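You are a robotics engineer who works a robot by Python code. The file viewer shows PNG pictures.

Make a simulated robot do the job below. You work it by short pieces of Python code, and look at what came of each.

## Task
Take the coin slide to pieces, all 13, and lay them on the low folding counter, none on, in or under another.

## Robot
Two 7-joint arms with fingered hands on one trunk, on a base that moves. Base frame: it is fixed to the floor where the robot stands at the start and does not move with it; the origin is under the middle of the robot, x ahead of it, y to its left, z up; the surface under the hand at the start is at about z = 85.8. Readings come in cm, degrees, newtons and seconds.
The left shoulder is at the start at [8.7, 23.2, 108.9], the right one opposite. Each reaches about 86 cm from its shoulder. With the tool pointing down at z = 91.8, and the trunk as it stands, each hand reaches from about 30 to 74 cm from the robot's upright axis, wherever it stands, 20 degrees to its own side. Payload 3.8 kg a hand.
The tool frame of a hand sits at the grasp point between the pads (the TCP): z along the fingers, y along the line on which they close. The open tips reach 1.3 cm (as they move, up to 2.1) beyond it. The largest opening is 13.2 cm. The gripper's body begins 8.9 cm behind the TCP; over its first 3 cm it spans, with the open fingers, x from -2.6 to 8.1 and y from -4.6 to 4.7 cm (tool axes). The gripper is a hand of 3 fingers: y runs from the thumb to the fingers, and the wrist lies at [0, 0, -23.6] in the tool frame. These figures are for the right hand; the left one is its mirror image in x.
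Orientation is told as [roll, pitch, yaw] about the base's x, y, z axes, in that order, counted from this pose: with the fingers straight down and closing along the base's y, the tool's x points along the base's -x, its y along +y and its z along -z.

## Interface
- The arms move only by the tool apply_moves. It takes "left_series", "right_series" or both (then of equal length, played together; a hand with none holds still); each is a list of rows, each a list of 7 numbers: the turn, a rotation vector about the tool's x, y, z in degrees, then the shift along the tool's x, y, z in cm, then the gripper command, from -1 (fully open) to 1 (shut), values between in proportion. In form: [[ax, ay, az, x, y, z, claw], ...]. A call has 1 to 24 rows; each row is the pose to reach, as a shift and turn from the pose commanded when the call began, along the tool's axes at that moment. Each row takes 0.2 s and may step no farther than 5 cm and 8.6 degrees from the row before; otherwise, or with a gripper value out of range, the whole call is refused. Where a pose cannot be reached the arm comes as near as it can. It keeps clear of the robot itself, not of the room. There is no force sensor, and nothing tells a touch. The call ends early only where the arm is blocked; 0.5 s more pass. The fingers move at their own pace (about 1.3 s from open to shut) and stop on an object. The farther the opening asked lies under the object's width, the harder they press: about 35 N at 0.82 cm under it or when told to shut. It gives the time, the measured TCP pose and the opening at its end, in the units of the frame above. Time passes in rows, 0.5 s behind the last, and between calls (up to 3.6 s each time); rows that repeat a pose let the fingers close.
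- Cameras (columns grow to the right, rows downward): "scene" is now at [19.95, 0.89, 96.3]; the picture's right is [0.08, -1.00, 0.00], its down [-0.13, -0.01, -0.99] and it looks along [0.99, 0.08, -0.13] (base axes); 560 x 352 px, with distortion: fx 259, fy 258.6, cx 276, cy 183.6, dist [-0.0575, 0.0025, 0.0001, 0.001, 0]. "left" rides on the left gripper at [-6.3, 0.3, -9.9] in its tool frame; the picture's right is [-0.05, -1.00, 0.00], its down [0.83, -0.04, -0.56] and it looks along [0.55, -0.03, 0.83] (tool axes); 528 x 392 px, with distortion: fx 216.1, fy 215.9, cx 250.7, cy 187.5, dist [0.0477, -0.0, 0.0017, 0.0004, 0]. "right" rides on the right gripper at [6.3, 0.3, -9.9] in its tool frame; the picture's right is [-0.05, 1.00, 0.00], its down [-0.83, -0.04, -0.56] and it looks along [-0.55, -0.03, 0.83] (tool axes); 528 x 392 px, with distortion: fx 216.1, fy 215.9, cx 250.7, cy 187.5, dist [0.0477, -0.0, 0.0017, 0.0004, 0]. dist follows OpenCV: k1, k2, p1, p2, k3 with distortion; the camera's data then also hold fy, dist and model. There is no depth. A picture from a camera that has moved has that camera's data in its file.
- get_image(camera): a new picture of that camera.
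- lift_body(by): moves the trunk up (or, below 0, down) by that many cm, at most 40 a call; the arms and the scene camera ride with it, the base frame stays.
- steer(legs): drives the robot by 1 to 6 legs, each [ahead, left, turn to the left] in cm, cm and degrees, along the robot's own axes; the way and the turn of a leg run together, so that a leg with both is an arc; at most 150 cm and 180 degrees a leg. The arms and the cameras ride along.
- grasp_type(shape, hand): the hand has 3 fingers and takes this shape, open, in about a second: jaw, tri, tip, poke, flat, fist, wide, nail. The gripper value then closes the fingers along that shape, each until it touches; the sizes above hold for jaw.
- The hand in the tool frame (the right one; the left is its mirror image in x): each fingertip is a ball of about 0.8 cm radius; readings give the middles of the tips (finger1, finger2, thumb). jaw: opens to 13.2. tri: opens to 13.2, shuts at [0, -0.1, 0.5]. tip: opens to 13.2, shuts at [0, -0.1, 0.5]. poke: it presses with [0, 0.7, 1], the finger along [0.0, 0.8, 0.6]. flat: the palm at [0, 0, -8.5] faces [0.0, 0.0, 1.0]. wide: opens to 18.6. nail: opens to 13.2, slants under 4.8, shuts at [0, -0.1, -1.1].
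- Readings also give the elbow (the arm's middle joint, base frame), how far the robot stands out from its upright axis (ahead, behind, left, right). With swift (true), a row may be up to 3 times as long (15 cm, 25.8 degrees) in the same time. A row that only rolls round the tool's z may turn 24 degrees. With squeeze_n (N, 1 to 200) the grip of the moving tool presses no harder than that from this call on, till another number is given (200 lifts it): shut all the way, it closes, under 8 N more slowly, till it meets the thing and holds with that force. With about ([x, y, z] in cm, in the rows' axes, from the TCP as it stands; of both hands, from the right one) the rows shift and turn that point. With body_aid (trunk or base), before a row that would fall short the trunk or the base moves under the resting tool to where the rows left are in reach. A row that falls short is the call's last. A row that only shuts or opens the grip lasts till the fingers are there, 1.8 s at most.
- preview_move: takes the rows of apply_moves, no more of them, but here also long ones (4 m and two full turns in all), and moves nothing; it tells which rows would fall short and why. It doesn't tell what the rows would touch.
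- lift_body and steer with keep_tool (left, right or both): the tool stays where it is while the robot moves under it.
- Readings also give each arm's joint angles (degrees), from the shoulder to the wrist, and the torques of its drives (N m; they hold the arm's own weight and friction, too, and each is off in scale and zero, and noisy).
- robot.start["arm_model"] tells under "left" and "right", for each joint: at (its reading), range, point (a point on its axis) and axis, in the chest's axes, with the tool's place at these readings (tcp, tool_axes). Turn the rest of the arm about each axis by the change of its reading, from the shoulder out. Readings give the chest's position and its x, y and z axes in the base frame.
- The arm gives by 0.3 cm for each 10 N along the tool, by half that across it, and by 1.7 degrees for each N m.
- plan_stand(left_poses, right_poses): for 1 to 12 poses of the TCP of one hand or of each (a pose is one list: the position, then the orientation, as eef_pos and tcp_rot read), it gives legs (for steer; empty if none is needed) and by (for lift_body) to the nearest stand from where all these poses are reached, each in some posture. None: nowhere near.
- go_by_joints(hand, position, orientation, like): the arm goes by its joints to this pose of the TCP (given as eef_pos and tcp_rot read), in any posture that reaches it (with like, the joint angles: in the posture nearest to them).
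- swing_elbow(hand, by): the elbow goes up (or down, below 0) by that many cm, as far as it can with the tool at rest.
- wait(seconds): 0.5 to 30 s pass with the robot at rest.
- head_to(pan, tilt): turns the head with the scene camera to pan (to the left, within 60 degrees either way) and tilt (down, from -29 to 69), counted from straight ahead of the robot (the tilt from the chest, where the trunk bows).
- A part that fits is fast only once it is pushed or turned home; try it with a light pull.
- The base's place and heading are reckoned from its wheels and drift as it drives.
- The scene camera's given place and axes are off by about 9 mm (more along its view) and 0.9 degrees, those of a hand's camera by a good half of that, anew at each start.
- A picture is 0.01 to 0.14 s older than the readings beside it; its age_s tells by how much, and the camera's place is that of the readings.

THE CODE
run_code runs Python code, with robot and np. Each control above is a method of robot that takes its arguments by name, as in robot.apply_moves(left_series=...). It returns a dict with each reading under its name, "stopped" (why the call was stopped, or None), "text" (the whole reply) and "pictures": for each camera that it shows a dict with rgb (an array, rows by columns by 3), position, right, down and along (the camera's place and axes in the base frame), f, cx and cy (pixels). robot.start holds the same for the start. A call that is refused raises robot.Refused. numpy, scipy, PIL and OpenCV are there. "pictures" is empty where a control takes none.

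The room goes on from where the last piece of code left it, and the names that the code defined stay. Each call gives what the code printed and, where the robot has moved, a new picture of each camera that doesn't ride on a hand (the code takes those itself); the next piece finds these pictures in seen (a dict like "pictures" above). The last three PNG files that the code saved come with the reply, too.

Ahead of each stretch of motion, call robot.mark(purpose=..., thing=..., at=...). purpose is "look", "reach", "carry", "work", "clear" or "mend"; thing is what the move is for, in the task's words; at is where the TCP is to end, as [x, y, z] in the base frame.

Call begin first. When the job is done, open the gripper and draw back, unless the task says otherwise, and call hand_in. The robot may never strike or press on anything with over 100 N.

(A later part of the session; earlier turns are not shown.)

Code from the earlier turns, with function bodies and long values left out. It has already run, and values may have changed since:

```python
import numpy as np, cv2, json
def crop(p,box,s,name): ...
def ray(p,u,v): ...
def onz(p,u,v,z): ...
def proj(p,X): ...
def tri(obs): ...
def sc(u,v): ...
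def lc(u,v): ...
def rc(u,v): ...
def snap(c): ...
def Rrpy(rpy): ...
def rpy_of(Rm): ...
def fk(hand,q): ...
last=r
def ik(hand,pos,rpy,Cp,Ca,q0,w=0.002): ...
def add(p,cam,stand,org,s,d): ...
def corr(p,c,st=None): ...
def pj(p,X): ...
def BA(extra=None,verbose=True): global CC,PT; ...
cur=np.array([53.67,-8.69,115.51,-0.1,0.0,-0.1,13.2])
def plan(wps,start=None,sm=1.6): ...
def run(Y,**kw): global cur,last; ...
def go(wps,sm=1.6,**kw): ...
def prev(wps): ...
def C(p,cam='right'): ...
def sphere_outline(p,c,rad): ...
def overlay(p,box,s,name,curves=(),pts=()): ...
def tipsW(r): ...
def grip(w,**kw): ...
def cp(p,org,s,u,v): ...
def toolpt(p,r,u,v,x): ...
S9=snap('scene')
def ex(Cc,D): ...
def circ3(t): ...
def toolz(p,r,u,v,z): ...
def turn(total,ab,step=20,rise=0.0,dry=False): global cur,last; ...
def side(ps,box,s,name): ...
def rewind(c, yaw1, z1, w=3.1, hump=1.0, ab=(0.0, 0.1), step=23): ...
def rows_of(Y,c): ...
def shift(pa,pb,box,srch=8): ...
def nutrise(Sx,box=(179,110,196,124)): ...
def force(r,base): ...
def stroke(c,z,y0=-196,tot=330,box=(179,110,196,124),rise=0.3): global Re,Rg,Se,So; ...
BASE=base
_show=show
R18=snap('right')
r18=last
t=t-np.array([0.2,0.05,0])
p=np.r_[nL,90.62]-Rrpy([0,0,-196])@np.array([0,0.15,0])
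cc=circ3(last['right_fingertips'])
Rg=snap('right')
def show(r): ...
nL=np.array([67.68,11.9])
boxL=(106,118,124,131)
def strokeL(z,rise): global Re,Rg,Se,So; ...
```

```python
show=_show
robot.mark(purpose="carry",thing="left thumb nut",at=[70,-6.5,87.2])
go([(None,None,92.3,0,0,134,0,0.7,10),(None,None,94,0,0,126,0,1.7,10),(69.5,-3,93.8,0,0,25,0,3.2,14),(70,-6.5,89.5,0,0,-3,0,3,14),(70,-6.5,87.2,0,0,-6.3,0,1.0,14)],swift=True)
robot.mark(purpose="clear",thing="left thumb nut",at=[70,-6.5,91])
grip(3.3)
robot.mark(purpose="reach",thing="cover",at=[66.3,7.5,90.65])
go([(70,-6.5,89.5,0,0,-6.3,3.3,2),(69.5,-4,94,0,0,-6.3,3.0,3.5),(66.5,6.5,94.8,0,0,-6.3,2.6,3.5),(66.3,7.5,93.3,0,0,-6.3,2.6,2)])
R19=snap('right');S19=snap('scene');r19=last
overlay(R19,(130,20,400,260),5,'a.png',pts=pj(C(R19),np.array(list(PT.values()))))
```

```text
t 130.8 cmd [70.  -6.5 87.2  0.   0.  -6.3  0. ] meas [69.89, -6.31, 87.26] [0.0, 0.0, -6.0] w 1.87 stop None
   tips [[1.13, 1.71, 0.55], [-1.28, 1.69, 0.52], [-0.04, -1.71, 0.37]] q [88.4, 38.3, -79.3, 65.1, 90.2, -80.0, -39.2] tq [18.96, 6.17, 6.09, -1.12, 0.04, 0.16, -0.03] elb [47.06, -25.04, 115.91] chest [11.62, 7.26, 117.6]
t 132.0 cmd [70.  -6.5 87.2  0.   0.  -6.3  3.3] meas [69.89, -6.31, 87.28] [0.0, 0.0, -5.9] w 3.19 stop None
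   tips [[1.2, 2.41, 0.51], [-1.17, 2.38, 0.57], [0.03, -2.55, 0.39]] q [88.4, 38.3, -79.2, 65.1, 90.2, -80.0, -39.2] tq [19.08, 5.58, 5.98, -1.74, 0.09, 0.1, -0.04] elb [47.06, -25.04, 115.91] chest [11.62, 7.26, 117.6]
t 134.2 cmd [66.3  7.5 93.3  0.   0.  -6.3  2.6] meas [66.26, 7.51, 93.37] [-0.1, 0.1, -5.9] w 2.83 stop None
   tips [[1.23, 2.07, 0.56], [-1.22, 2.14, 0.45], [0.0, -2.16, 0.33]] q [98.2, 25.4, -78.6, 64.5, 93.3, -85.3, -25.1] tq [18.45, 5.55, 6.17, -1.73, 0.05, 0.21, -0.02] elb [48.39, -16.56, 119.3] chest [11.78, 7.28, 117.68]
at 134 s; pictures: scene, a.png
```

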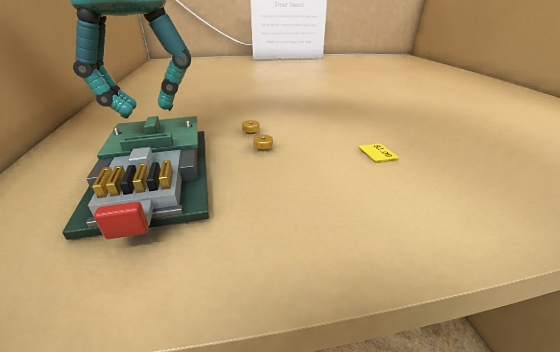

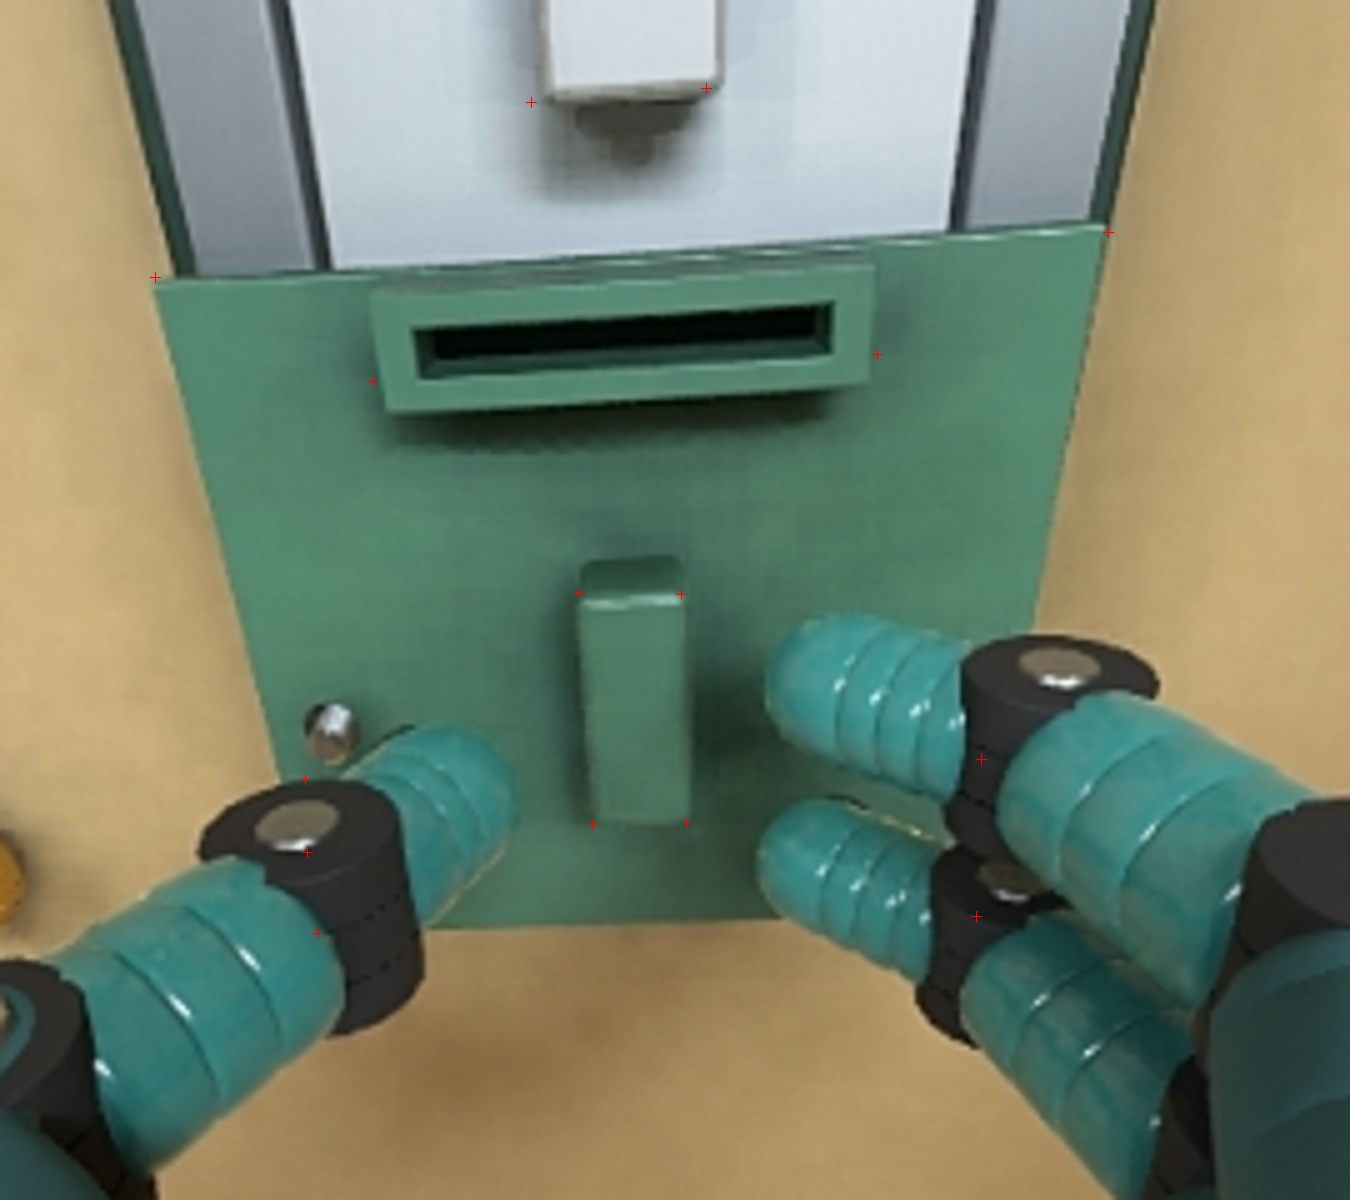

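```python
go([(66.3,7.5,90.7,0,0,-6.3,2.6,1.3)],sm=1)
b=np.array(last['right_joint torques'])
grip(0,squeeze_n=20)
robot.mark(purpose="work",thing="cover",at=[66.3,7.5,92.4])
go([(None,None,92.4,0,0,None,0,0.5)],sm=1)
print(force(last,b))
R20=snap('right');S20=snap('scene');crop(R20,(0,0,528,392),2,'a.png');crop(S20,(60,70,240,245),6,'b.png')
```

```text
t 135.1 cmd [66.3  7.5 90.7  0.   0.  -6.3  2.6] meas [66.15, 7.48, 90.88] [0.0, 0.1, -5.9] w 2.89 stop None
   tips [[1.22, 2.15, 0.55], [-1.22, 2.14, 0.45], [0.0, -2.16, 0.33]] q [96.0, 24.4, -79.3, 63.9, 91.6, -83.4, -25.2] tq [19.26, 5.38, 6.02, -1.51, 0.03, 0.19, -0.02] elb [48.1, -16.21, 117.75] chest [11.79, 7.28, 117.68]
t 136.8 cmd [66.3  7.5 90.7  0.   0.  -6.3  0. ] meas [66.2, 7.53, 90.87] [0.0, 0.0, -5.9] w 1.18 stop None
   tips [[1.2, 1.22, 0.46], [-1.22, 1.19, 0.49], [-0.01, -1.38, 0.3]] q [96.0, 24.3, -79.3, 63.7, 91.6, -83.3, -25.3] tq [18.98, 4.44, 6.35, -1.97, 0.12, 0.22, -0.12] elb [48.3, -16.46, 117.68] chest [11.78, 7.28, 117.68]
t 138.1 cmd [66.3  7.5 92.4  0.   0.  -6.3  0. ] meas [66.24, 7.53, 92.43] [0.0, 0.0, -5.9] w 1.18 stop None
   tips [[1.2, 1.22, 0.46], [-1.22, 1.19, 0.49], [-0.01, -1.38, 0.3]] q [97.2, 24.9, -78.4, 64.2, 92.2, -84.9, -25.1] tq [20.02, 5.44, 6.72, -1.87, 0.18, 0.05, -0.13] elb [48.27, -16.22, 118.53] chest [11.8, 7.29, 117.68]
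[-0.75 -0.16  2.16]
at 138 s; pictures: scene, a.png, b.png
```

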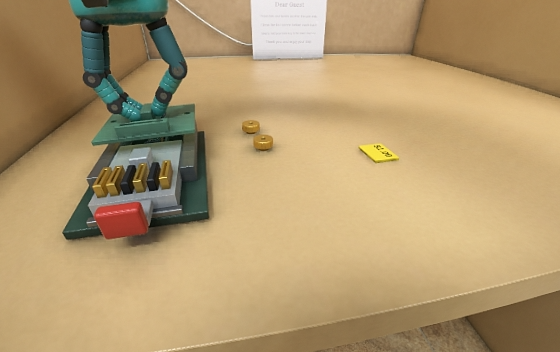

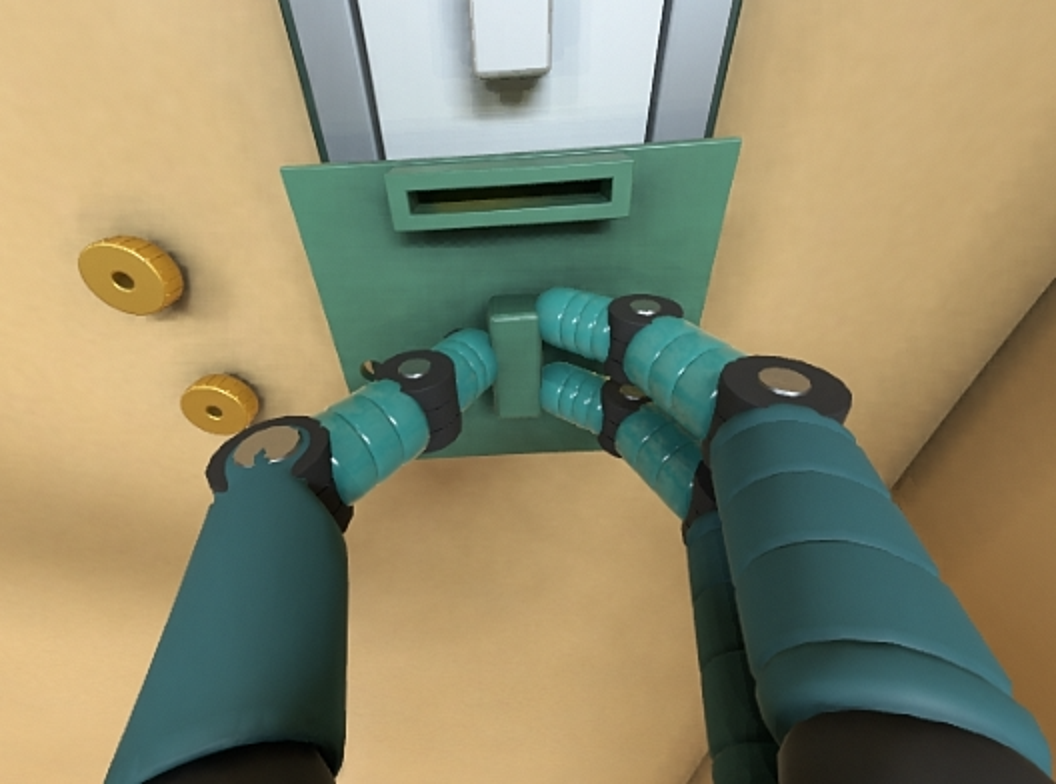

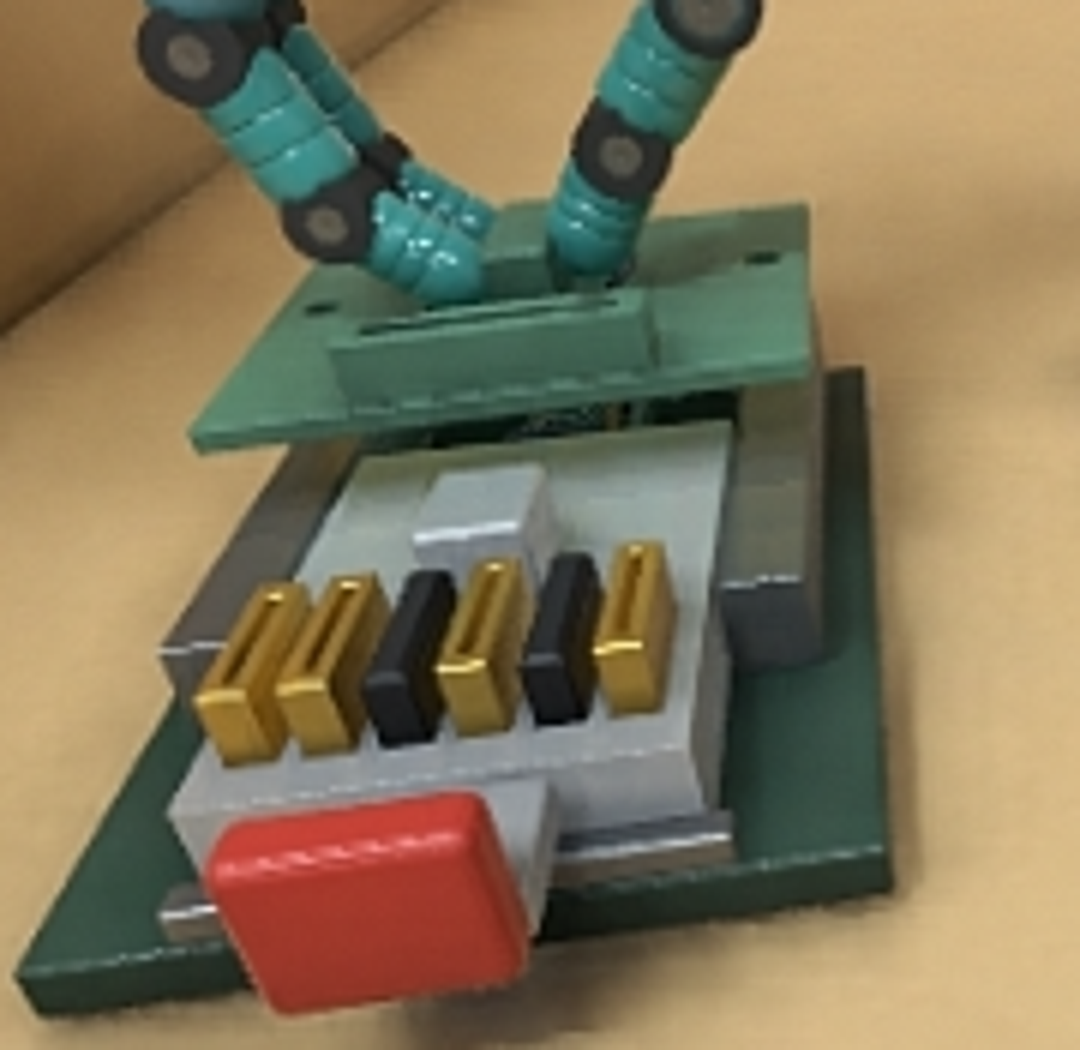

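```python
robot.mark(purpose="carry",thing="cover",at=[68.5,-19.5,87.8])
go([(None,None,94,0,0,-6.3,0,1.7),(68.5,-17,93.5,0,0,-6.3,0,4),(68.5,-19.5,90,0,0,-6.3,0,3),(68.5,-19.5,87.8,0,0,-6.3,0,0.9)])
R21=snap('right');S21=snap('scene');L21=snap('left')
crop(R21,(0,0,528,392),2,'a.png');crop(S21,(80,100,220,200),9,'b.png');crop(L21,(290,0,430,150),8,'c.png')
```

```text
t 141.3 cmd [ 68.5 -19.5  87.8   0.    0.   -6.3   0. ] meas [68.42, -19.46, 88.2] [0.1, -0.1, -5.9] w 1.18 stop None
   tips [[1.2, 1.16, 0.47], [-1.22, 1.19, 0.49], [-0.01, -1.38, 0.3]] q [83.9, 55.9, -77.9, 74.3, 91.7, -78.8, -48.1] tq [14.22, 5.17, 4.83, -1.16, 0.16, 0.27, 0.03] elb [43.11, -34.09, 117.56] chest [11.74, 7.3, 117.69]
at 141 s; pictures: scene, a.png, b.png, c.png
```

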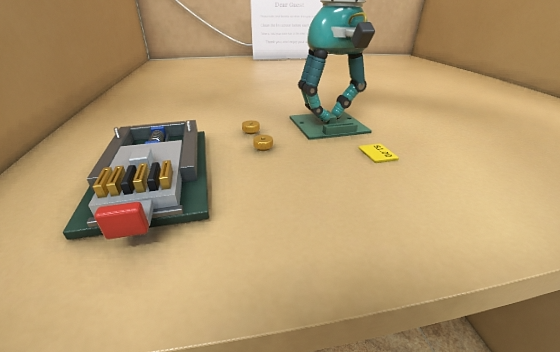

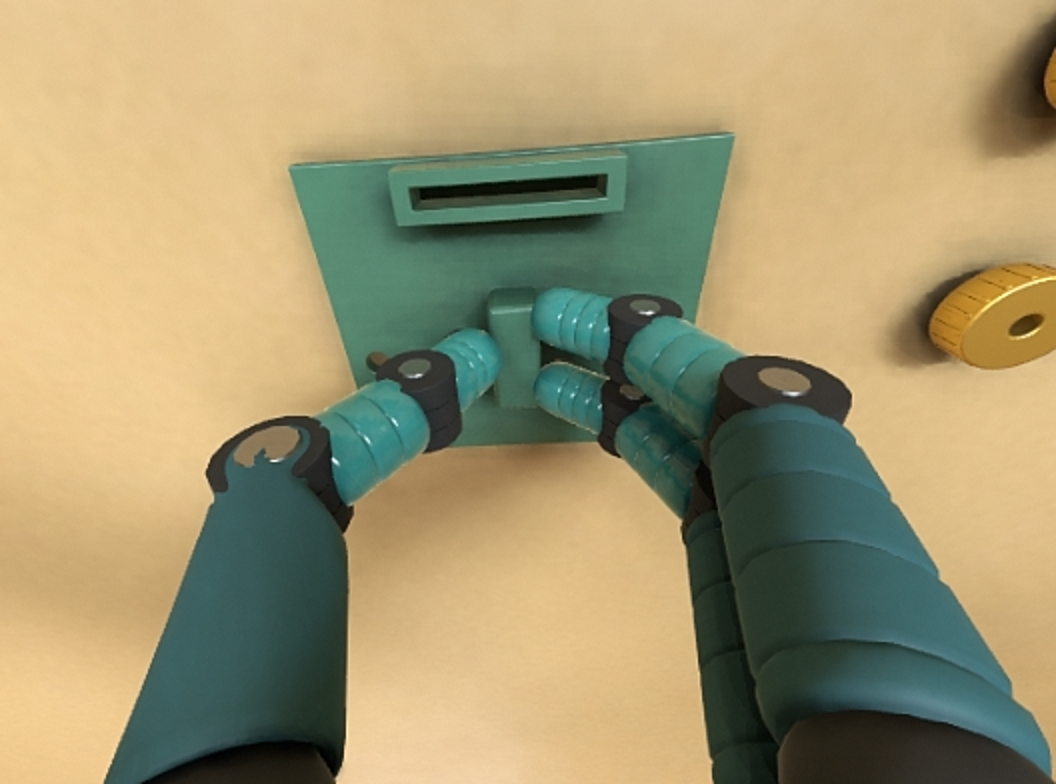

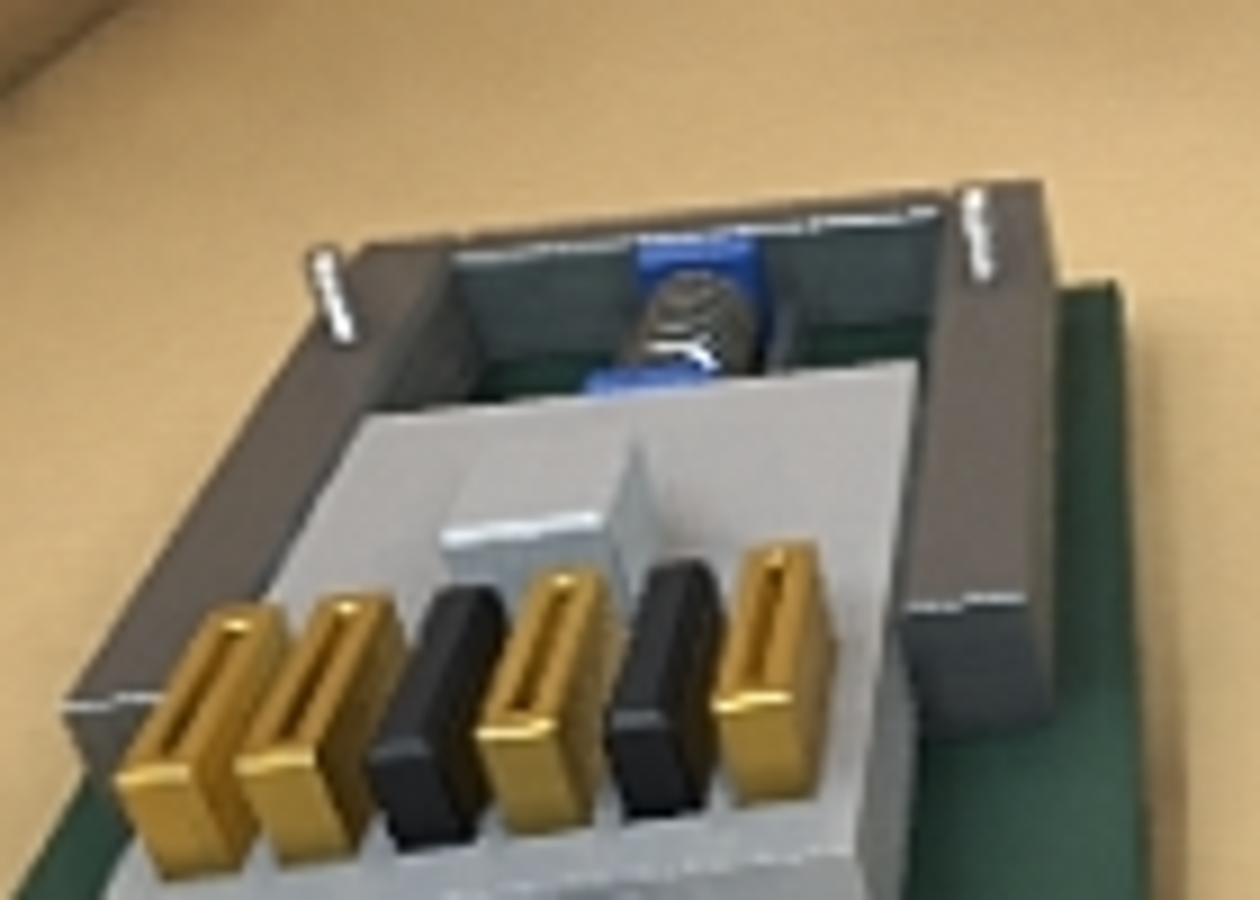

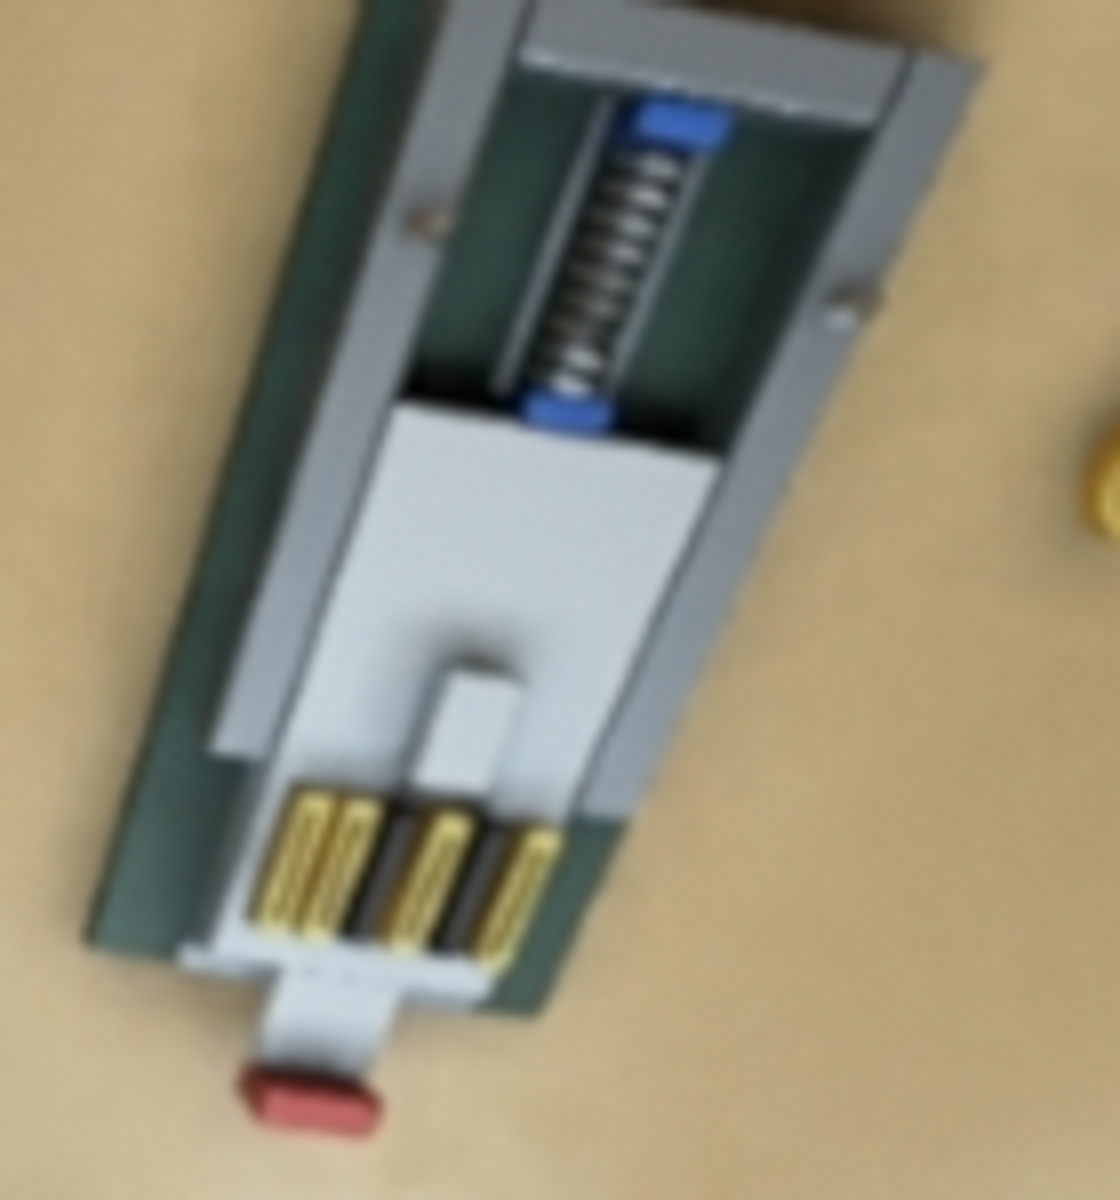

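```python
robot.mark(purpose="clear",thing="cover",at=[68.5,-19.5,92])
y=cur.copy();y[2]=88.1;y[6]=1.0;y2=y.copy();y2[6]=2.3
run([y,y2])
robot.mark(purpose="reach",thing="spring",at=[66.8,7.5,88.4])
go([(68.5,-19.5,90.5,0,0,-6.3,2.3,2),(68.3,-16,94.5,0,0,-6.3,2.3,3.5),(66.9,6,95,0,0,-6.3,2.3,4),(66.7,7.5,93,0,0,-6.3,2.3,2)])
R22=snap('right');S22=snap('scene');r22=last
crop(R22,(160,40,360,240),7,'a.png')
```

```text
t 142.6 cmd [ 68.5 -19.5  88.1   0.    0.   -6.3   2.3] meas [68.43, -19.48, 88.13] [0.0, 0.0, -5.9] w 2.29 stop None
   tips [[1.2, 1.96, 0.49], [-1.16, 1.88, 0.43], [-0.07, -1.98, 0.42]] q [83.9, 55.9, -78.0, 74.4, 91.7, -78.9, -48.1] tq [17.5, 5.88, 6.28, -1.79, 0.12, 0.11, -0.04] elb [43.11, -34.09, 117.56] chest [11.79, 7.29, 117.68]
t 145.2 cmd [66.7  7.5 93.   0.   0.  -6.3  2.3] meas [66.58, 7.6, 93.04] [0.0, -0.1, -5.9] w 2.34 stop None
   tips [[1.2, 1.96, 0.49], [-1.16, 1.88, 0.43], [-0.07, -1.98, 0.42]] q [97.6, 24.7, -78.1, 63.1, 92.3, -85.4, -25.8] tq [18.8, 5.83, 6.02, -1.31, 0.02, 0.21, 0.01] elb [48.56, -16.29, 118.74] chest [11.77, 7.29, 117.7]
at 145 s; pictures: scene, a.png
```

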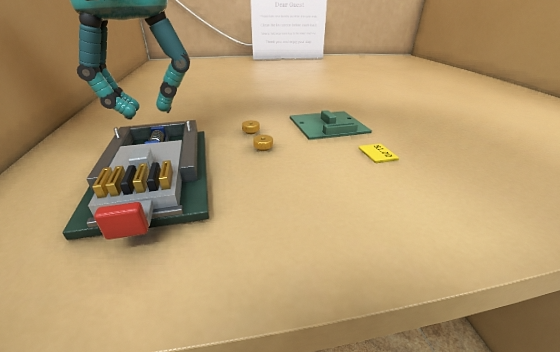

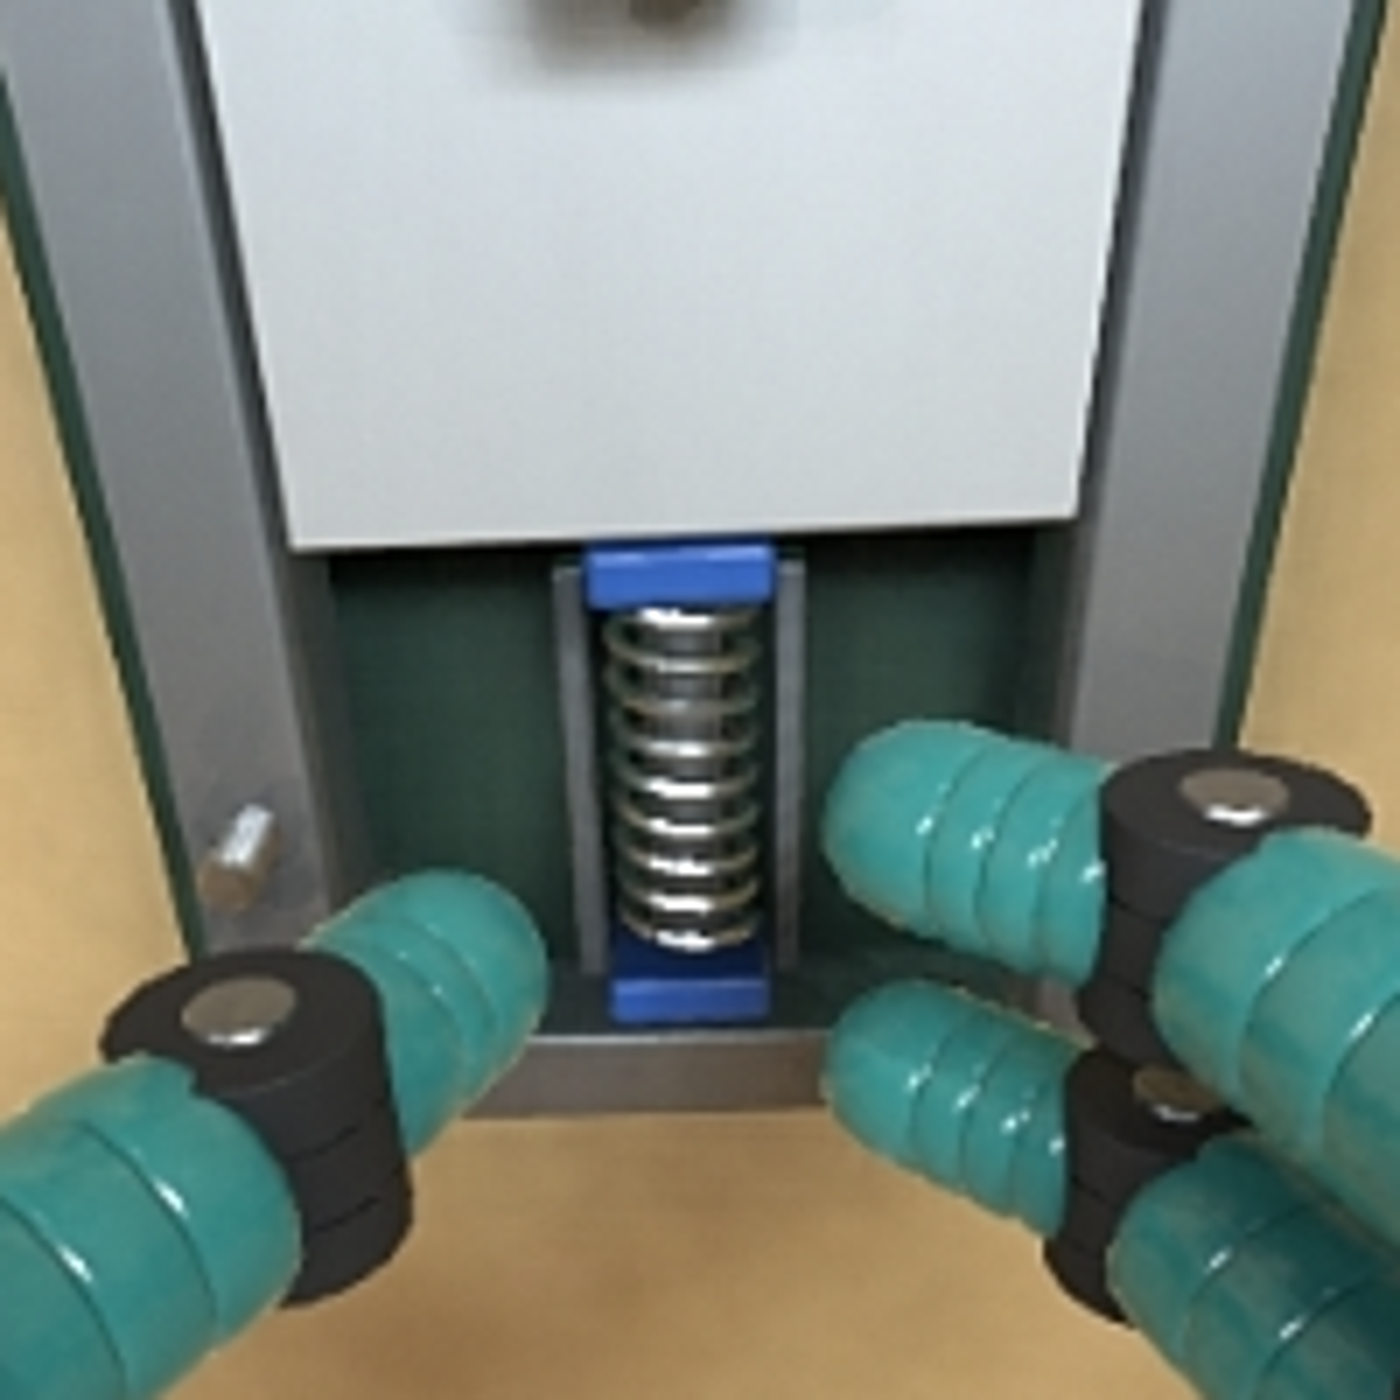

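```python
r_=lambda u,v:cp(C(R22),(160,40),7,u,v); l_=lambda u,v:cp(C(L21,'left'),(290,0),8,u,v); s_=lambda u,v:cp(C(S21,'scene'),(80,100),9,u,v)
for n,o in dict(backFL=[r_(768,982),l_(637,133),s_(638,252)],backFR=[r_(610,987),l_(720,147),s_(752,246)],backBL=[r_(768,1020),l_(652,98)],frontFL=[r_(776,540),l_(530,425)],frontFR=[r_(584,548),l_(607,435)],frontBR=[r_(590,610),l_(616,403)],ribLb=[r_(787,968),l_(605,97)],ribLf=[r_(792,562),l_(498,385)],ribRb=[r_(592,972),s_(793,300)],slideBL=[r_(1078,518),l_(398,405),s_(366,418)],slideBR=[r_(293,550),l_(720,460),s_(916,362)]).items(): print(n,tri(o))
for uv in [(605,680),(757,675),(618,890),(760,885)]: print(onz(*r_(*uv),87.8))
print(onz(*r_(330,555),86.96),onz(*r_(1032,530),86.96))
```

```text
backFL (array([69.09,  8.12, 88.89]), [array([ 0.5, -0.2]), array([ 1.4, -0.4]), array([-0.9,  0.7])])
backFR (array([68.91,  6.43, 88.82]), [array([ 0.9, -0.4]), array([ 1.3, -0.4]), array([-0.5,  0.5])])
backBL (array([69.61,  8.09, 88.76]), [array([ 0.8, -0.9]), array([ 0.7, -0.4])])
frontFL (array([64.39,  8.7 , 88.88]), [array([ 0.2, -0.4]), array([ 0.2, -0.2])])
frontFR (array([64.24,  6.94, 88.64]), [array([ 0.2, -0.4]), array([ 0.2, -0.1])])
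frontBR (array([64.82,  6.9 , 88.58]), [array([ 0.5, -0.8]), array([ 0.4, -0.3])])
ribLb (array([69.75,  8.41, 87.41]), [array([ 1.1, -1.2]), array([ 1. , -0.7])])
ribLf (array([65.06,  8.93, 87.21]), [array([ 0.6, -1. ]), array([ 0.5, -0.4])])
ribRb (array([69.36,  6.01, 87.74]), [array([-0.4,  0.2]), array([-0.2,  0.1])])
slideBL (array([64.67, 11.43, 88.8 ]), [array([ 0.5, -0.3]), array([ 0.8, -0.3]), array([-0.6,  0.5])])
slideBR (array([63.85,  4.31, 88.74]), [array([0.9, 0. ]), array([ 1., -0.]), array([-0.5,  0.6])])
[65.86  6.81 87.8 ]
[66.05  8.38 87.8 ]
[68.3   6.53 87.8 ]
[68.49  8.13 87.8 ]
[64.38  4.13 86.96] [65.29 11.36 86.96]
at 145 s; pictures: none, as the robot has not moved
```

```python
go([(67.0,7.45,90.5,0,0,-6.3,2.3,1.6),(67.0,7.45,88.45,0,0,-6.3,2.3,0.9)],sm=1)
b=np.array(last['right_joint torques']);print(force(last,BASE))
grip(0,squeeze_n=15)
R23=snap('right')
robot.mark(purpose="work",thing="spring",at=[67,7.45,91])
go([(None,None,89.2,0,0,None,0,0.35)],sm=0.8)
print(force(last,b))
R24=snap('right');S24=snap('scene');side([R23,R24],(190,100,330,240),5,'a.png');crop(S24,(60,70,240,245),6,'b.png')
```

```text
t 146.7 cmd [67.    7.45 88.45  0.    0.   -6.3   2.3 ] meas [66.79, 7.53, 88.63] [0.2, -0.1, -6.0] w 2.38 stop None
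   tips [[1.2, 1.96, 0.49], [-1.16, 1.88, 0.43], [-0.07, -1.98, 0.42]] q [94.3, 22.5, -80.6, 60.4, 90.8, -81.1, -27.2] tq [16.76, 5.29, 4.98, -1.32, 0.12, 0.18, -0.08] elb [48.29, -15.87, 116.57] chest [11.6, 7.33, 117.63]
[ 0.21 -0.4  -3.49]
t 147.4 cmd [67.    7.45 88.45  0.    0.   -6.3   0.  ] meas [66.79, 7.57, 88.62] [0.2, -0.1, -5.9] w 1.84 stop None
   tips [[1.17, 1.71, 0.44], [-1.25, 1.68, 0.56], [-0.02, -1.69, 0.43]] q [94.3, 22.5, -80.5, 60.4, 90.8, -81.1, -27.2] tq [17.19, 4.45, 4.36, -2.09, 0.0, -0.12, -0.06] elb [48.29, -15.87, 116.57] chest [11.62, 7.36, 117.62]
t 148.4 cmd [67.    7.45 89.2   0.    0.   -6.3   0.  ] meas [66.85, 7.53, 89.28] [0.1, -0.1, -6.0] w 1.51 stop None
   tips [[1.19, 1.41, 0.44], [-1.21, 1.29, 0.45], [0.02, -1.23, 0.23]] q [94.9, 22.7, -80.1, 60.6, 91.0, -81.9, -27.1] tq [19.12, 4.52, 6.22, -1.81, 0.11, 0.07, -0.08] elb [48.02, -15.32, 117.12] chest [11.64, 7.35, 117.62]
[-0.4   0.22  4.23]
at 148 s; pictures: scene, a.png, b.png
```

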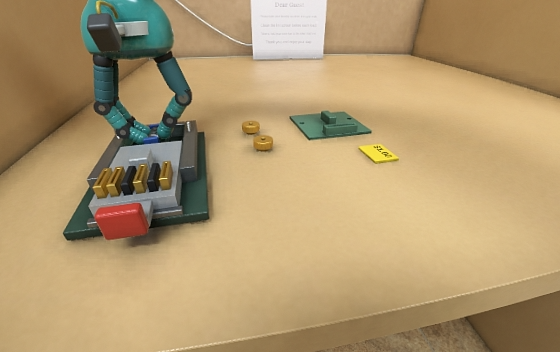

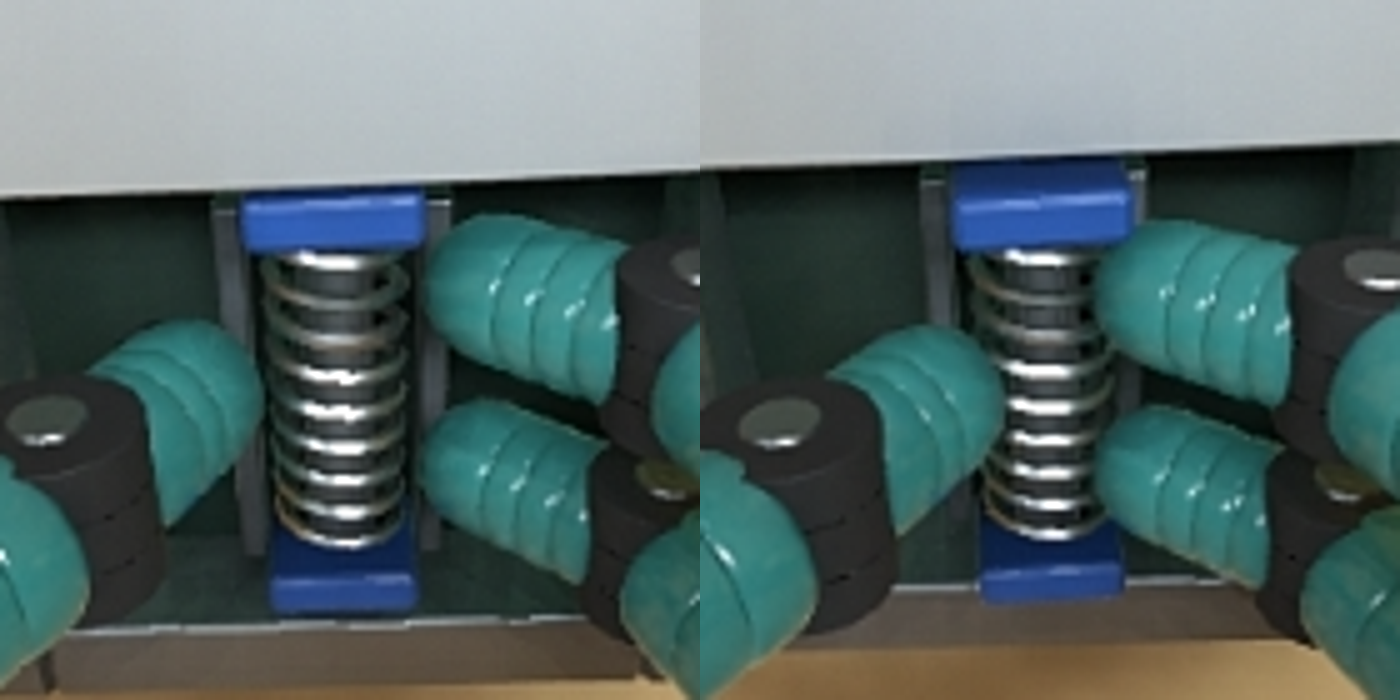

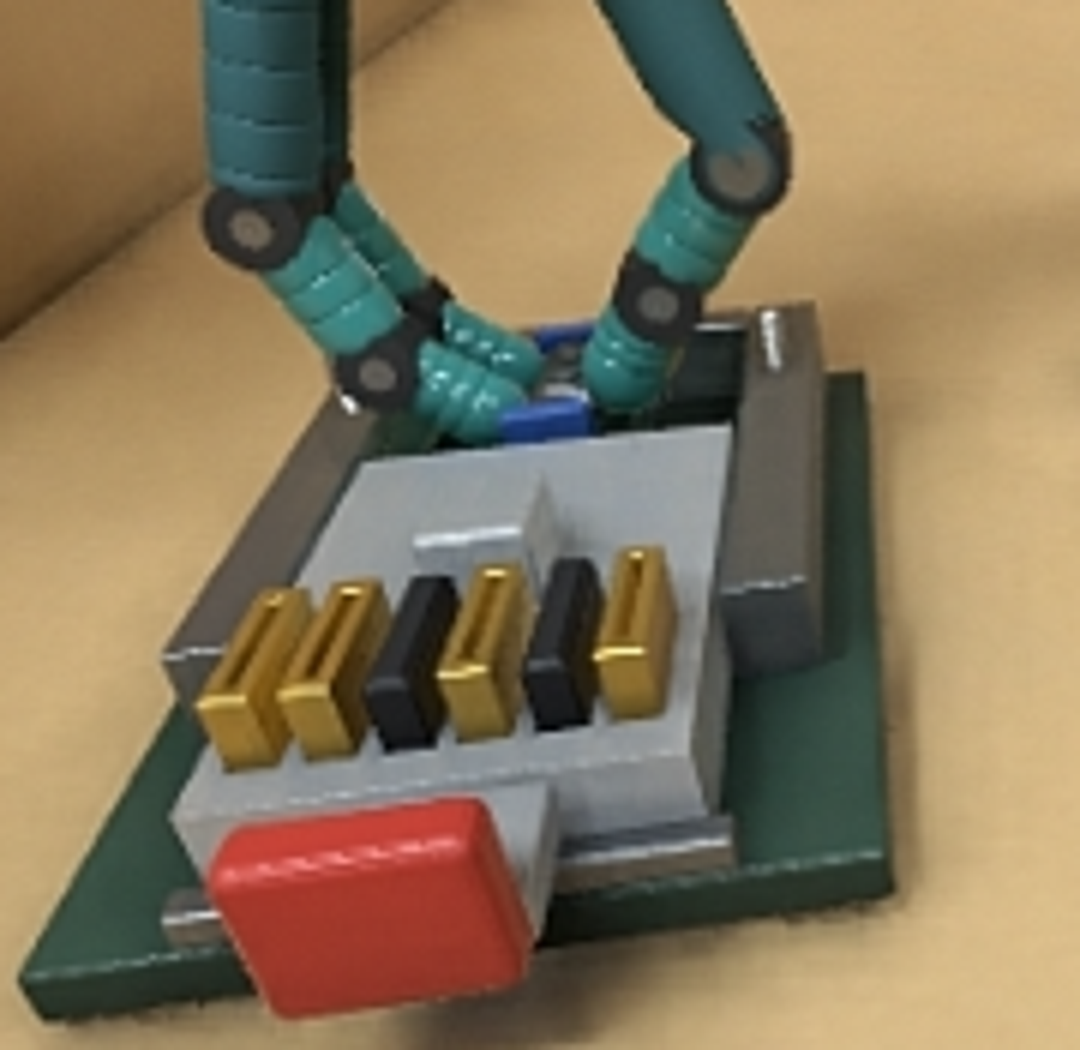

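```python
robot.mark(purpose="carry",thing="spring",at=[57.5,-7,87.7])
go([(None,None,92.6,0,0,None,0,0.9)],sm=1)
R25=snap('right');S25=snap('scene');side([R24,R25],(190,100,330,240),5,'a.png');crop(S25,(60,70,240,245),6,'b.png')
```

```text
t 149.9 cmd [67.    7.45 92.6   0.    0.   -6.3   0.  ] meas [66.88, 7.55, 92.64] [0.1, -0.1, -6.0] w 1.26 stop None
   tips [[1.16, 1.25, 0.4], [-1.21, 1.29, 0.45], [0.06, -1.15, 0.31]] q [97.2, 24.3, -78.3, 62.2, 92.2, -85.0, -26.5] tq [19.44, 4.83, 6.27, -1.98, 0.13, 0.0, -0.1] elb [48.56, -15.81, 118.77] chest [11.64, 7.35, 117.62]
at 150 s; pictures: scene, a.png, b.png
```

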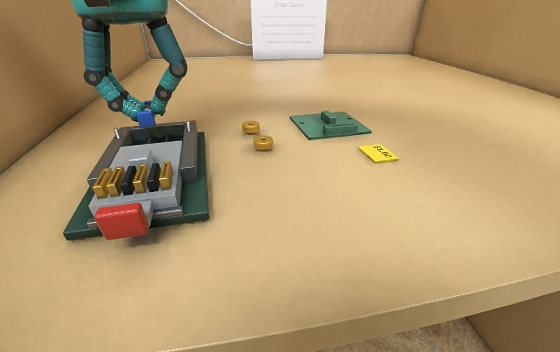

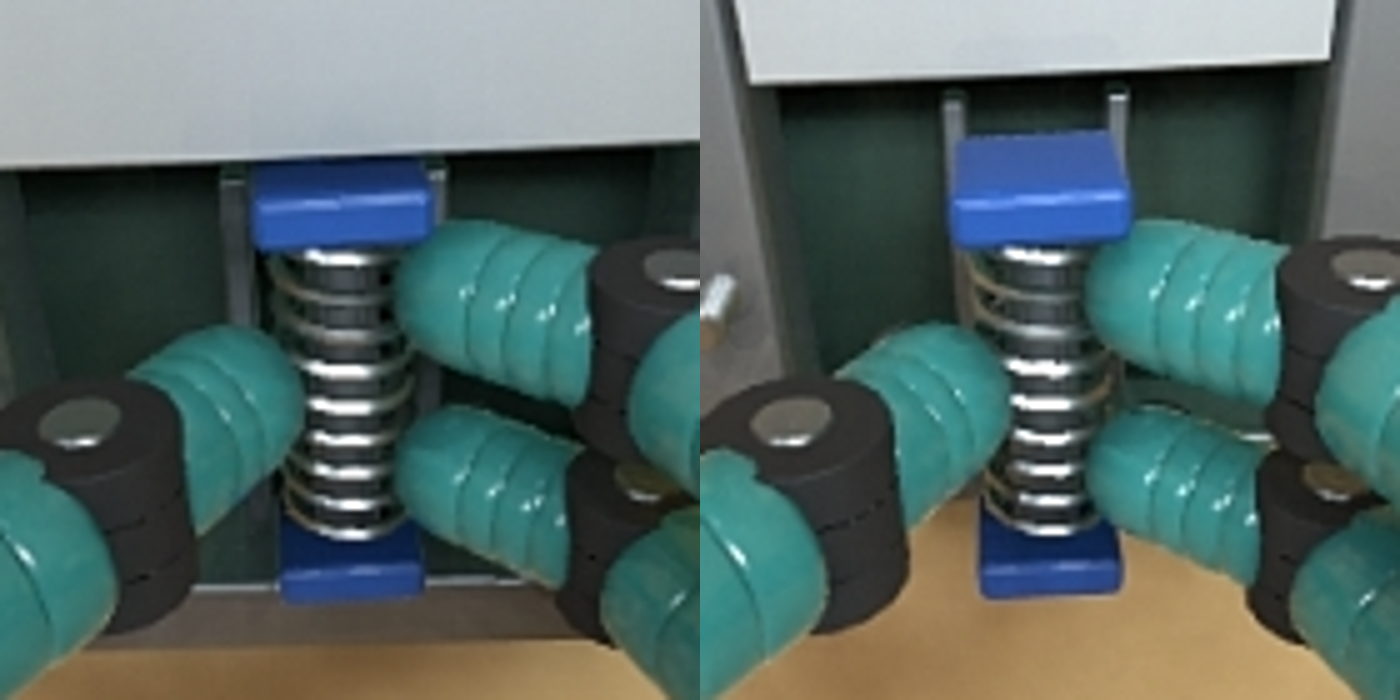

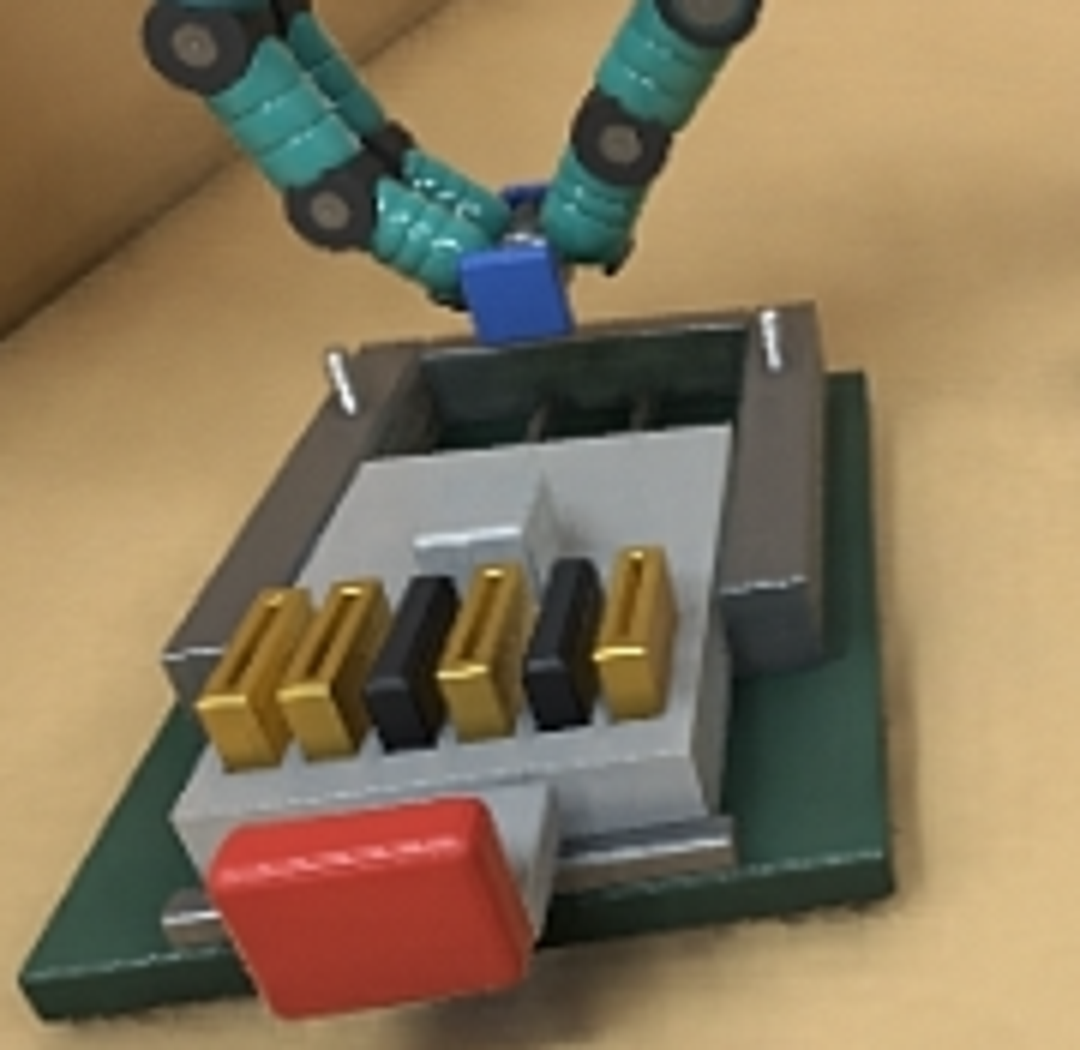

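```python
go([(66.5,6.5,93.4,0,0,-6.3,0,1.5),(62,-4,93.2,0,0,-6.3,0,3.2),(57.3,-8,90,0,0,-6.3,0,2.8),(57.3,-8,87.8,0,0,-6.3,0,0.9)])
R26=snap('right');side([R25,R26],(190,100,330,240),5,'a.png')
```

```text
t 152.4 cmd [57.3 -8.  87.8  0.   0.  -6.3  0. ] meas [57.29, -8.06, 87.88] [0.1, -0.2, -6.0] w 1.26 stop None
   tips [[1.16, 1.25, 0.4], [-1.21, 1.29, 0.45], [0.06, -1.15, 0.31]] q [85.5, 55.2, -80.9, 104.4, 86.4, -77.6, -16.5] tq [15.6, 4.65, 6.73, -1.43, 0.03, 0.17, -0.02] elb [43.18, -33.65, 118.1] chest [11.62, 7.34, 117.64]
at 152 s; pictures: scene, a.png
```

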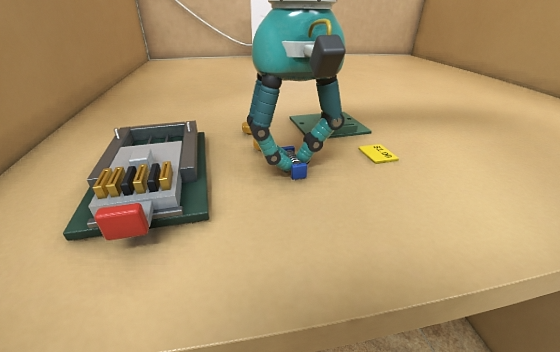

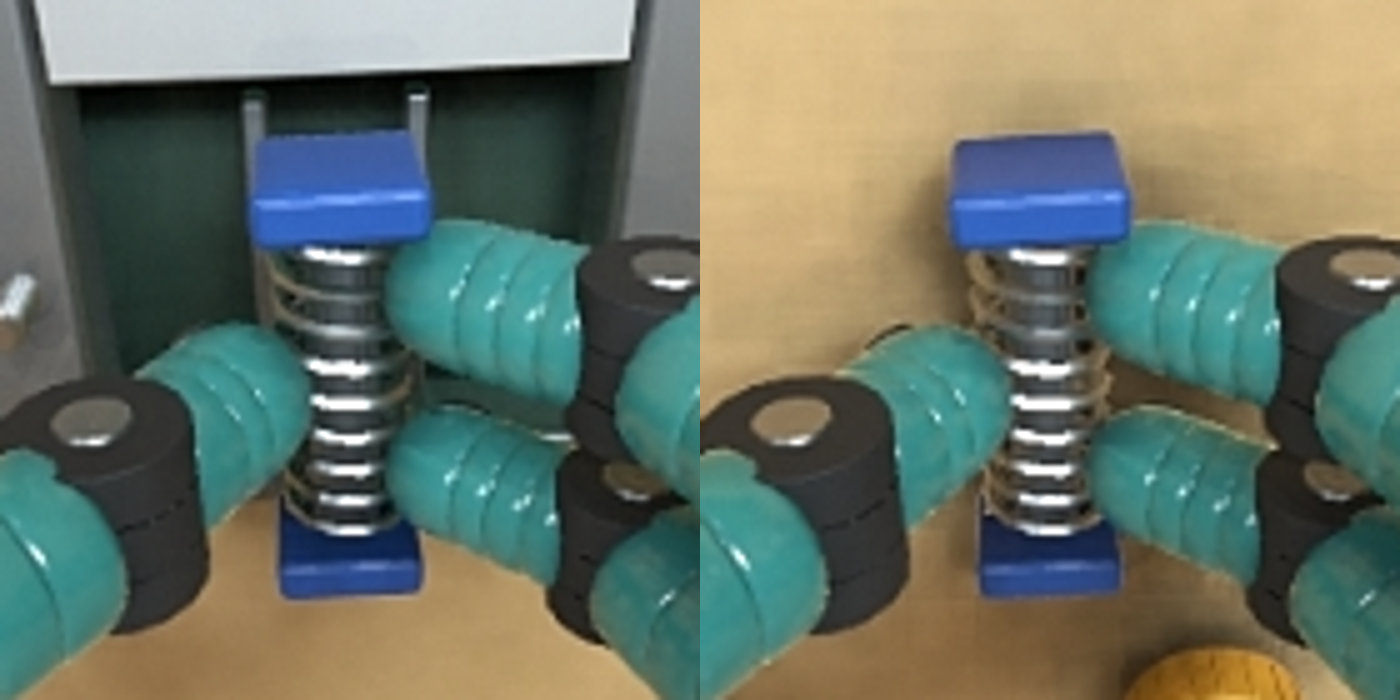

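```python
robot.mark(purpose="clear",thing="spring",at=[56.5,-6.5,94])
grip(2.6)
go([(57.3,-8,90.5,0,0,-6.3,2.6,1.6),(56.5,-6.5,95,0,0,-25,5,2.5)])
robot.mark(purpose="reach",thing="coin insert 6",at=[55,6,90.2])
r=robot.grasp_type(shape='tip',hand='right');last=r;cur[6]=13.2;show(r)
R27=snap('right');crop(R27,(0,0,528,392),2,'a.png')
```

```text
t 153.7 cmd [57.3 -8.  87.8  0.   0.  -6.3  2.6] meas [57.29, -8.06, 87.88] [0.1, -0.2, -6.0] w 2.5 stop None
   tips [[1.22, 2.13, 0.59], [-1.15, 2.04, 0.61], [0.03, -2.11, 0.41]] q [85.5, 55.2, -80.9, 104.4, 86.4, -77.6, -16.5] tq [16.08, 5.27, 6.73, -1.08, 0.12, 0.12, -0.04] elb [43.18, -33.65, 118.1] chest [11.62, 7.35, 117.64]
t 155.3 cmd [ 56.5  -6.5  95.    0.    0.  -25.    5. ] meas [56.36, -6.57, 95.01] [0.2, 0.1, -24.8] w 4.87 stop None
   tips [[1.22, 3.33, 0.59], [-1.19, 3.2, 0.65], [0.0, -3.39, 0.35]] q [92.5, 56.9, -77.6, 107.3, 93.8, -83.3, 4.7] tq [15.93, 4.06, 6.84, -2.05, 0.15, 0.04, -0.11] elb [43.39, -33.07, 121.68] chest [11.63, 7.35, 117.63]
t 156.2 cmd [ 56.5  -6.5  95.    0.    0.  -25.   13.2] meas [56.36, -6.56, 94.99] [0.2, 0.2, -24.7] w 12.65 stop None
   tips [[1.3, 7.29, 0.58], [-1.18, 7.27, 0.54], [0.06, -7.32, 0.57]] q [92.5, 56.9, -77.6, 107.3, 93.8, -83.3, 4.6] tq [15.51, 4.41, 6.87, -2.21, 0.1, 0.13, -0.06] elb [43.39, -33.07, 121.68] chest [11.62, 7.35, 117.63]
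at 156 s; pictures: scene, a.png
```

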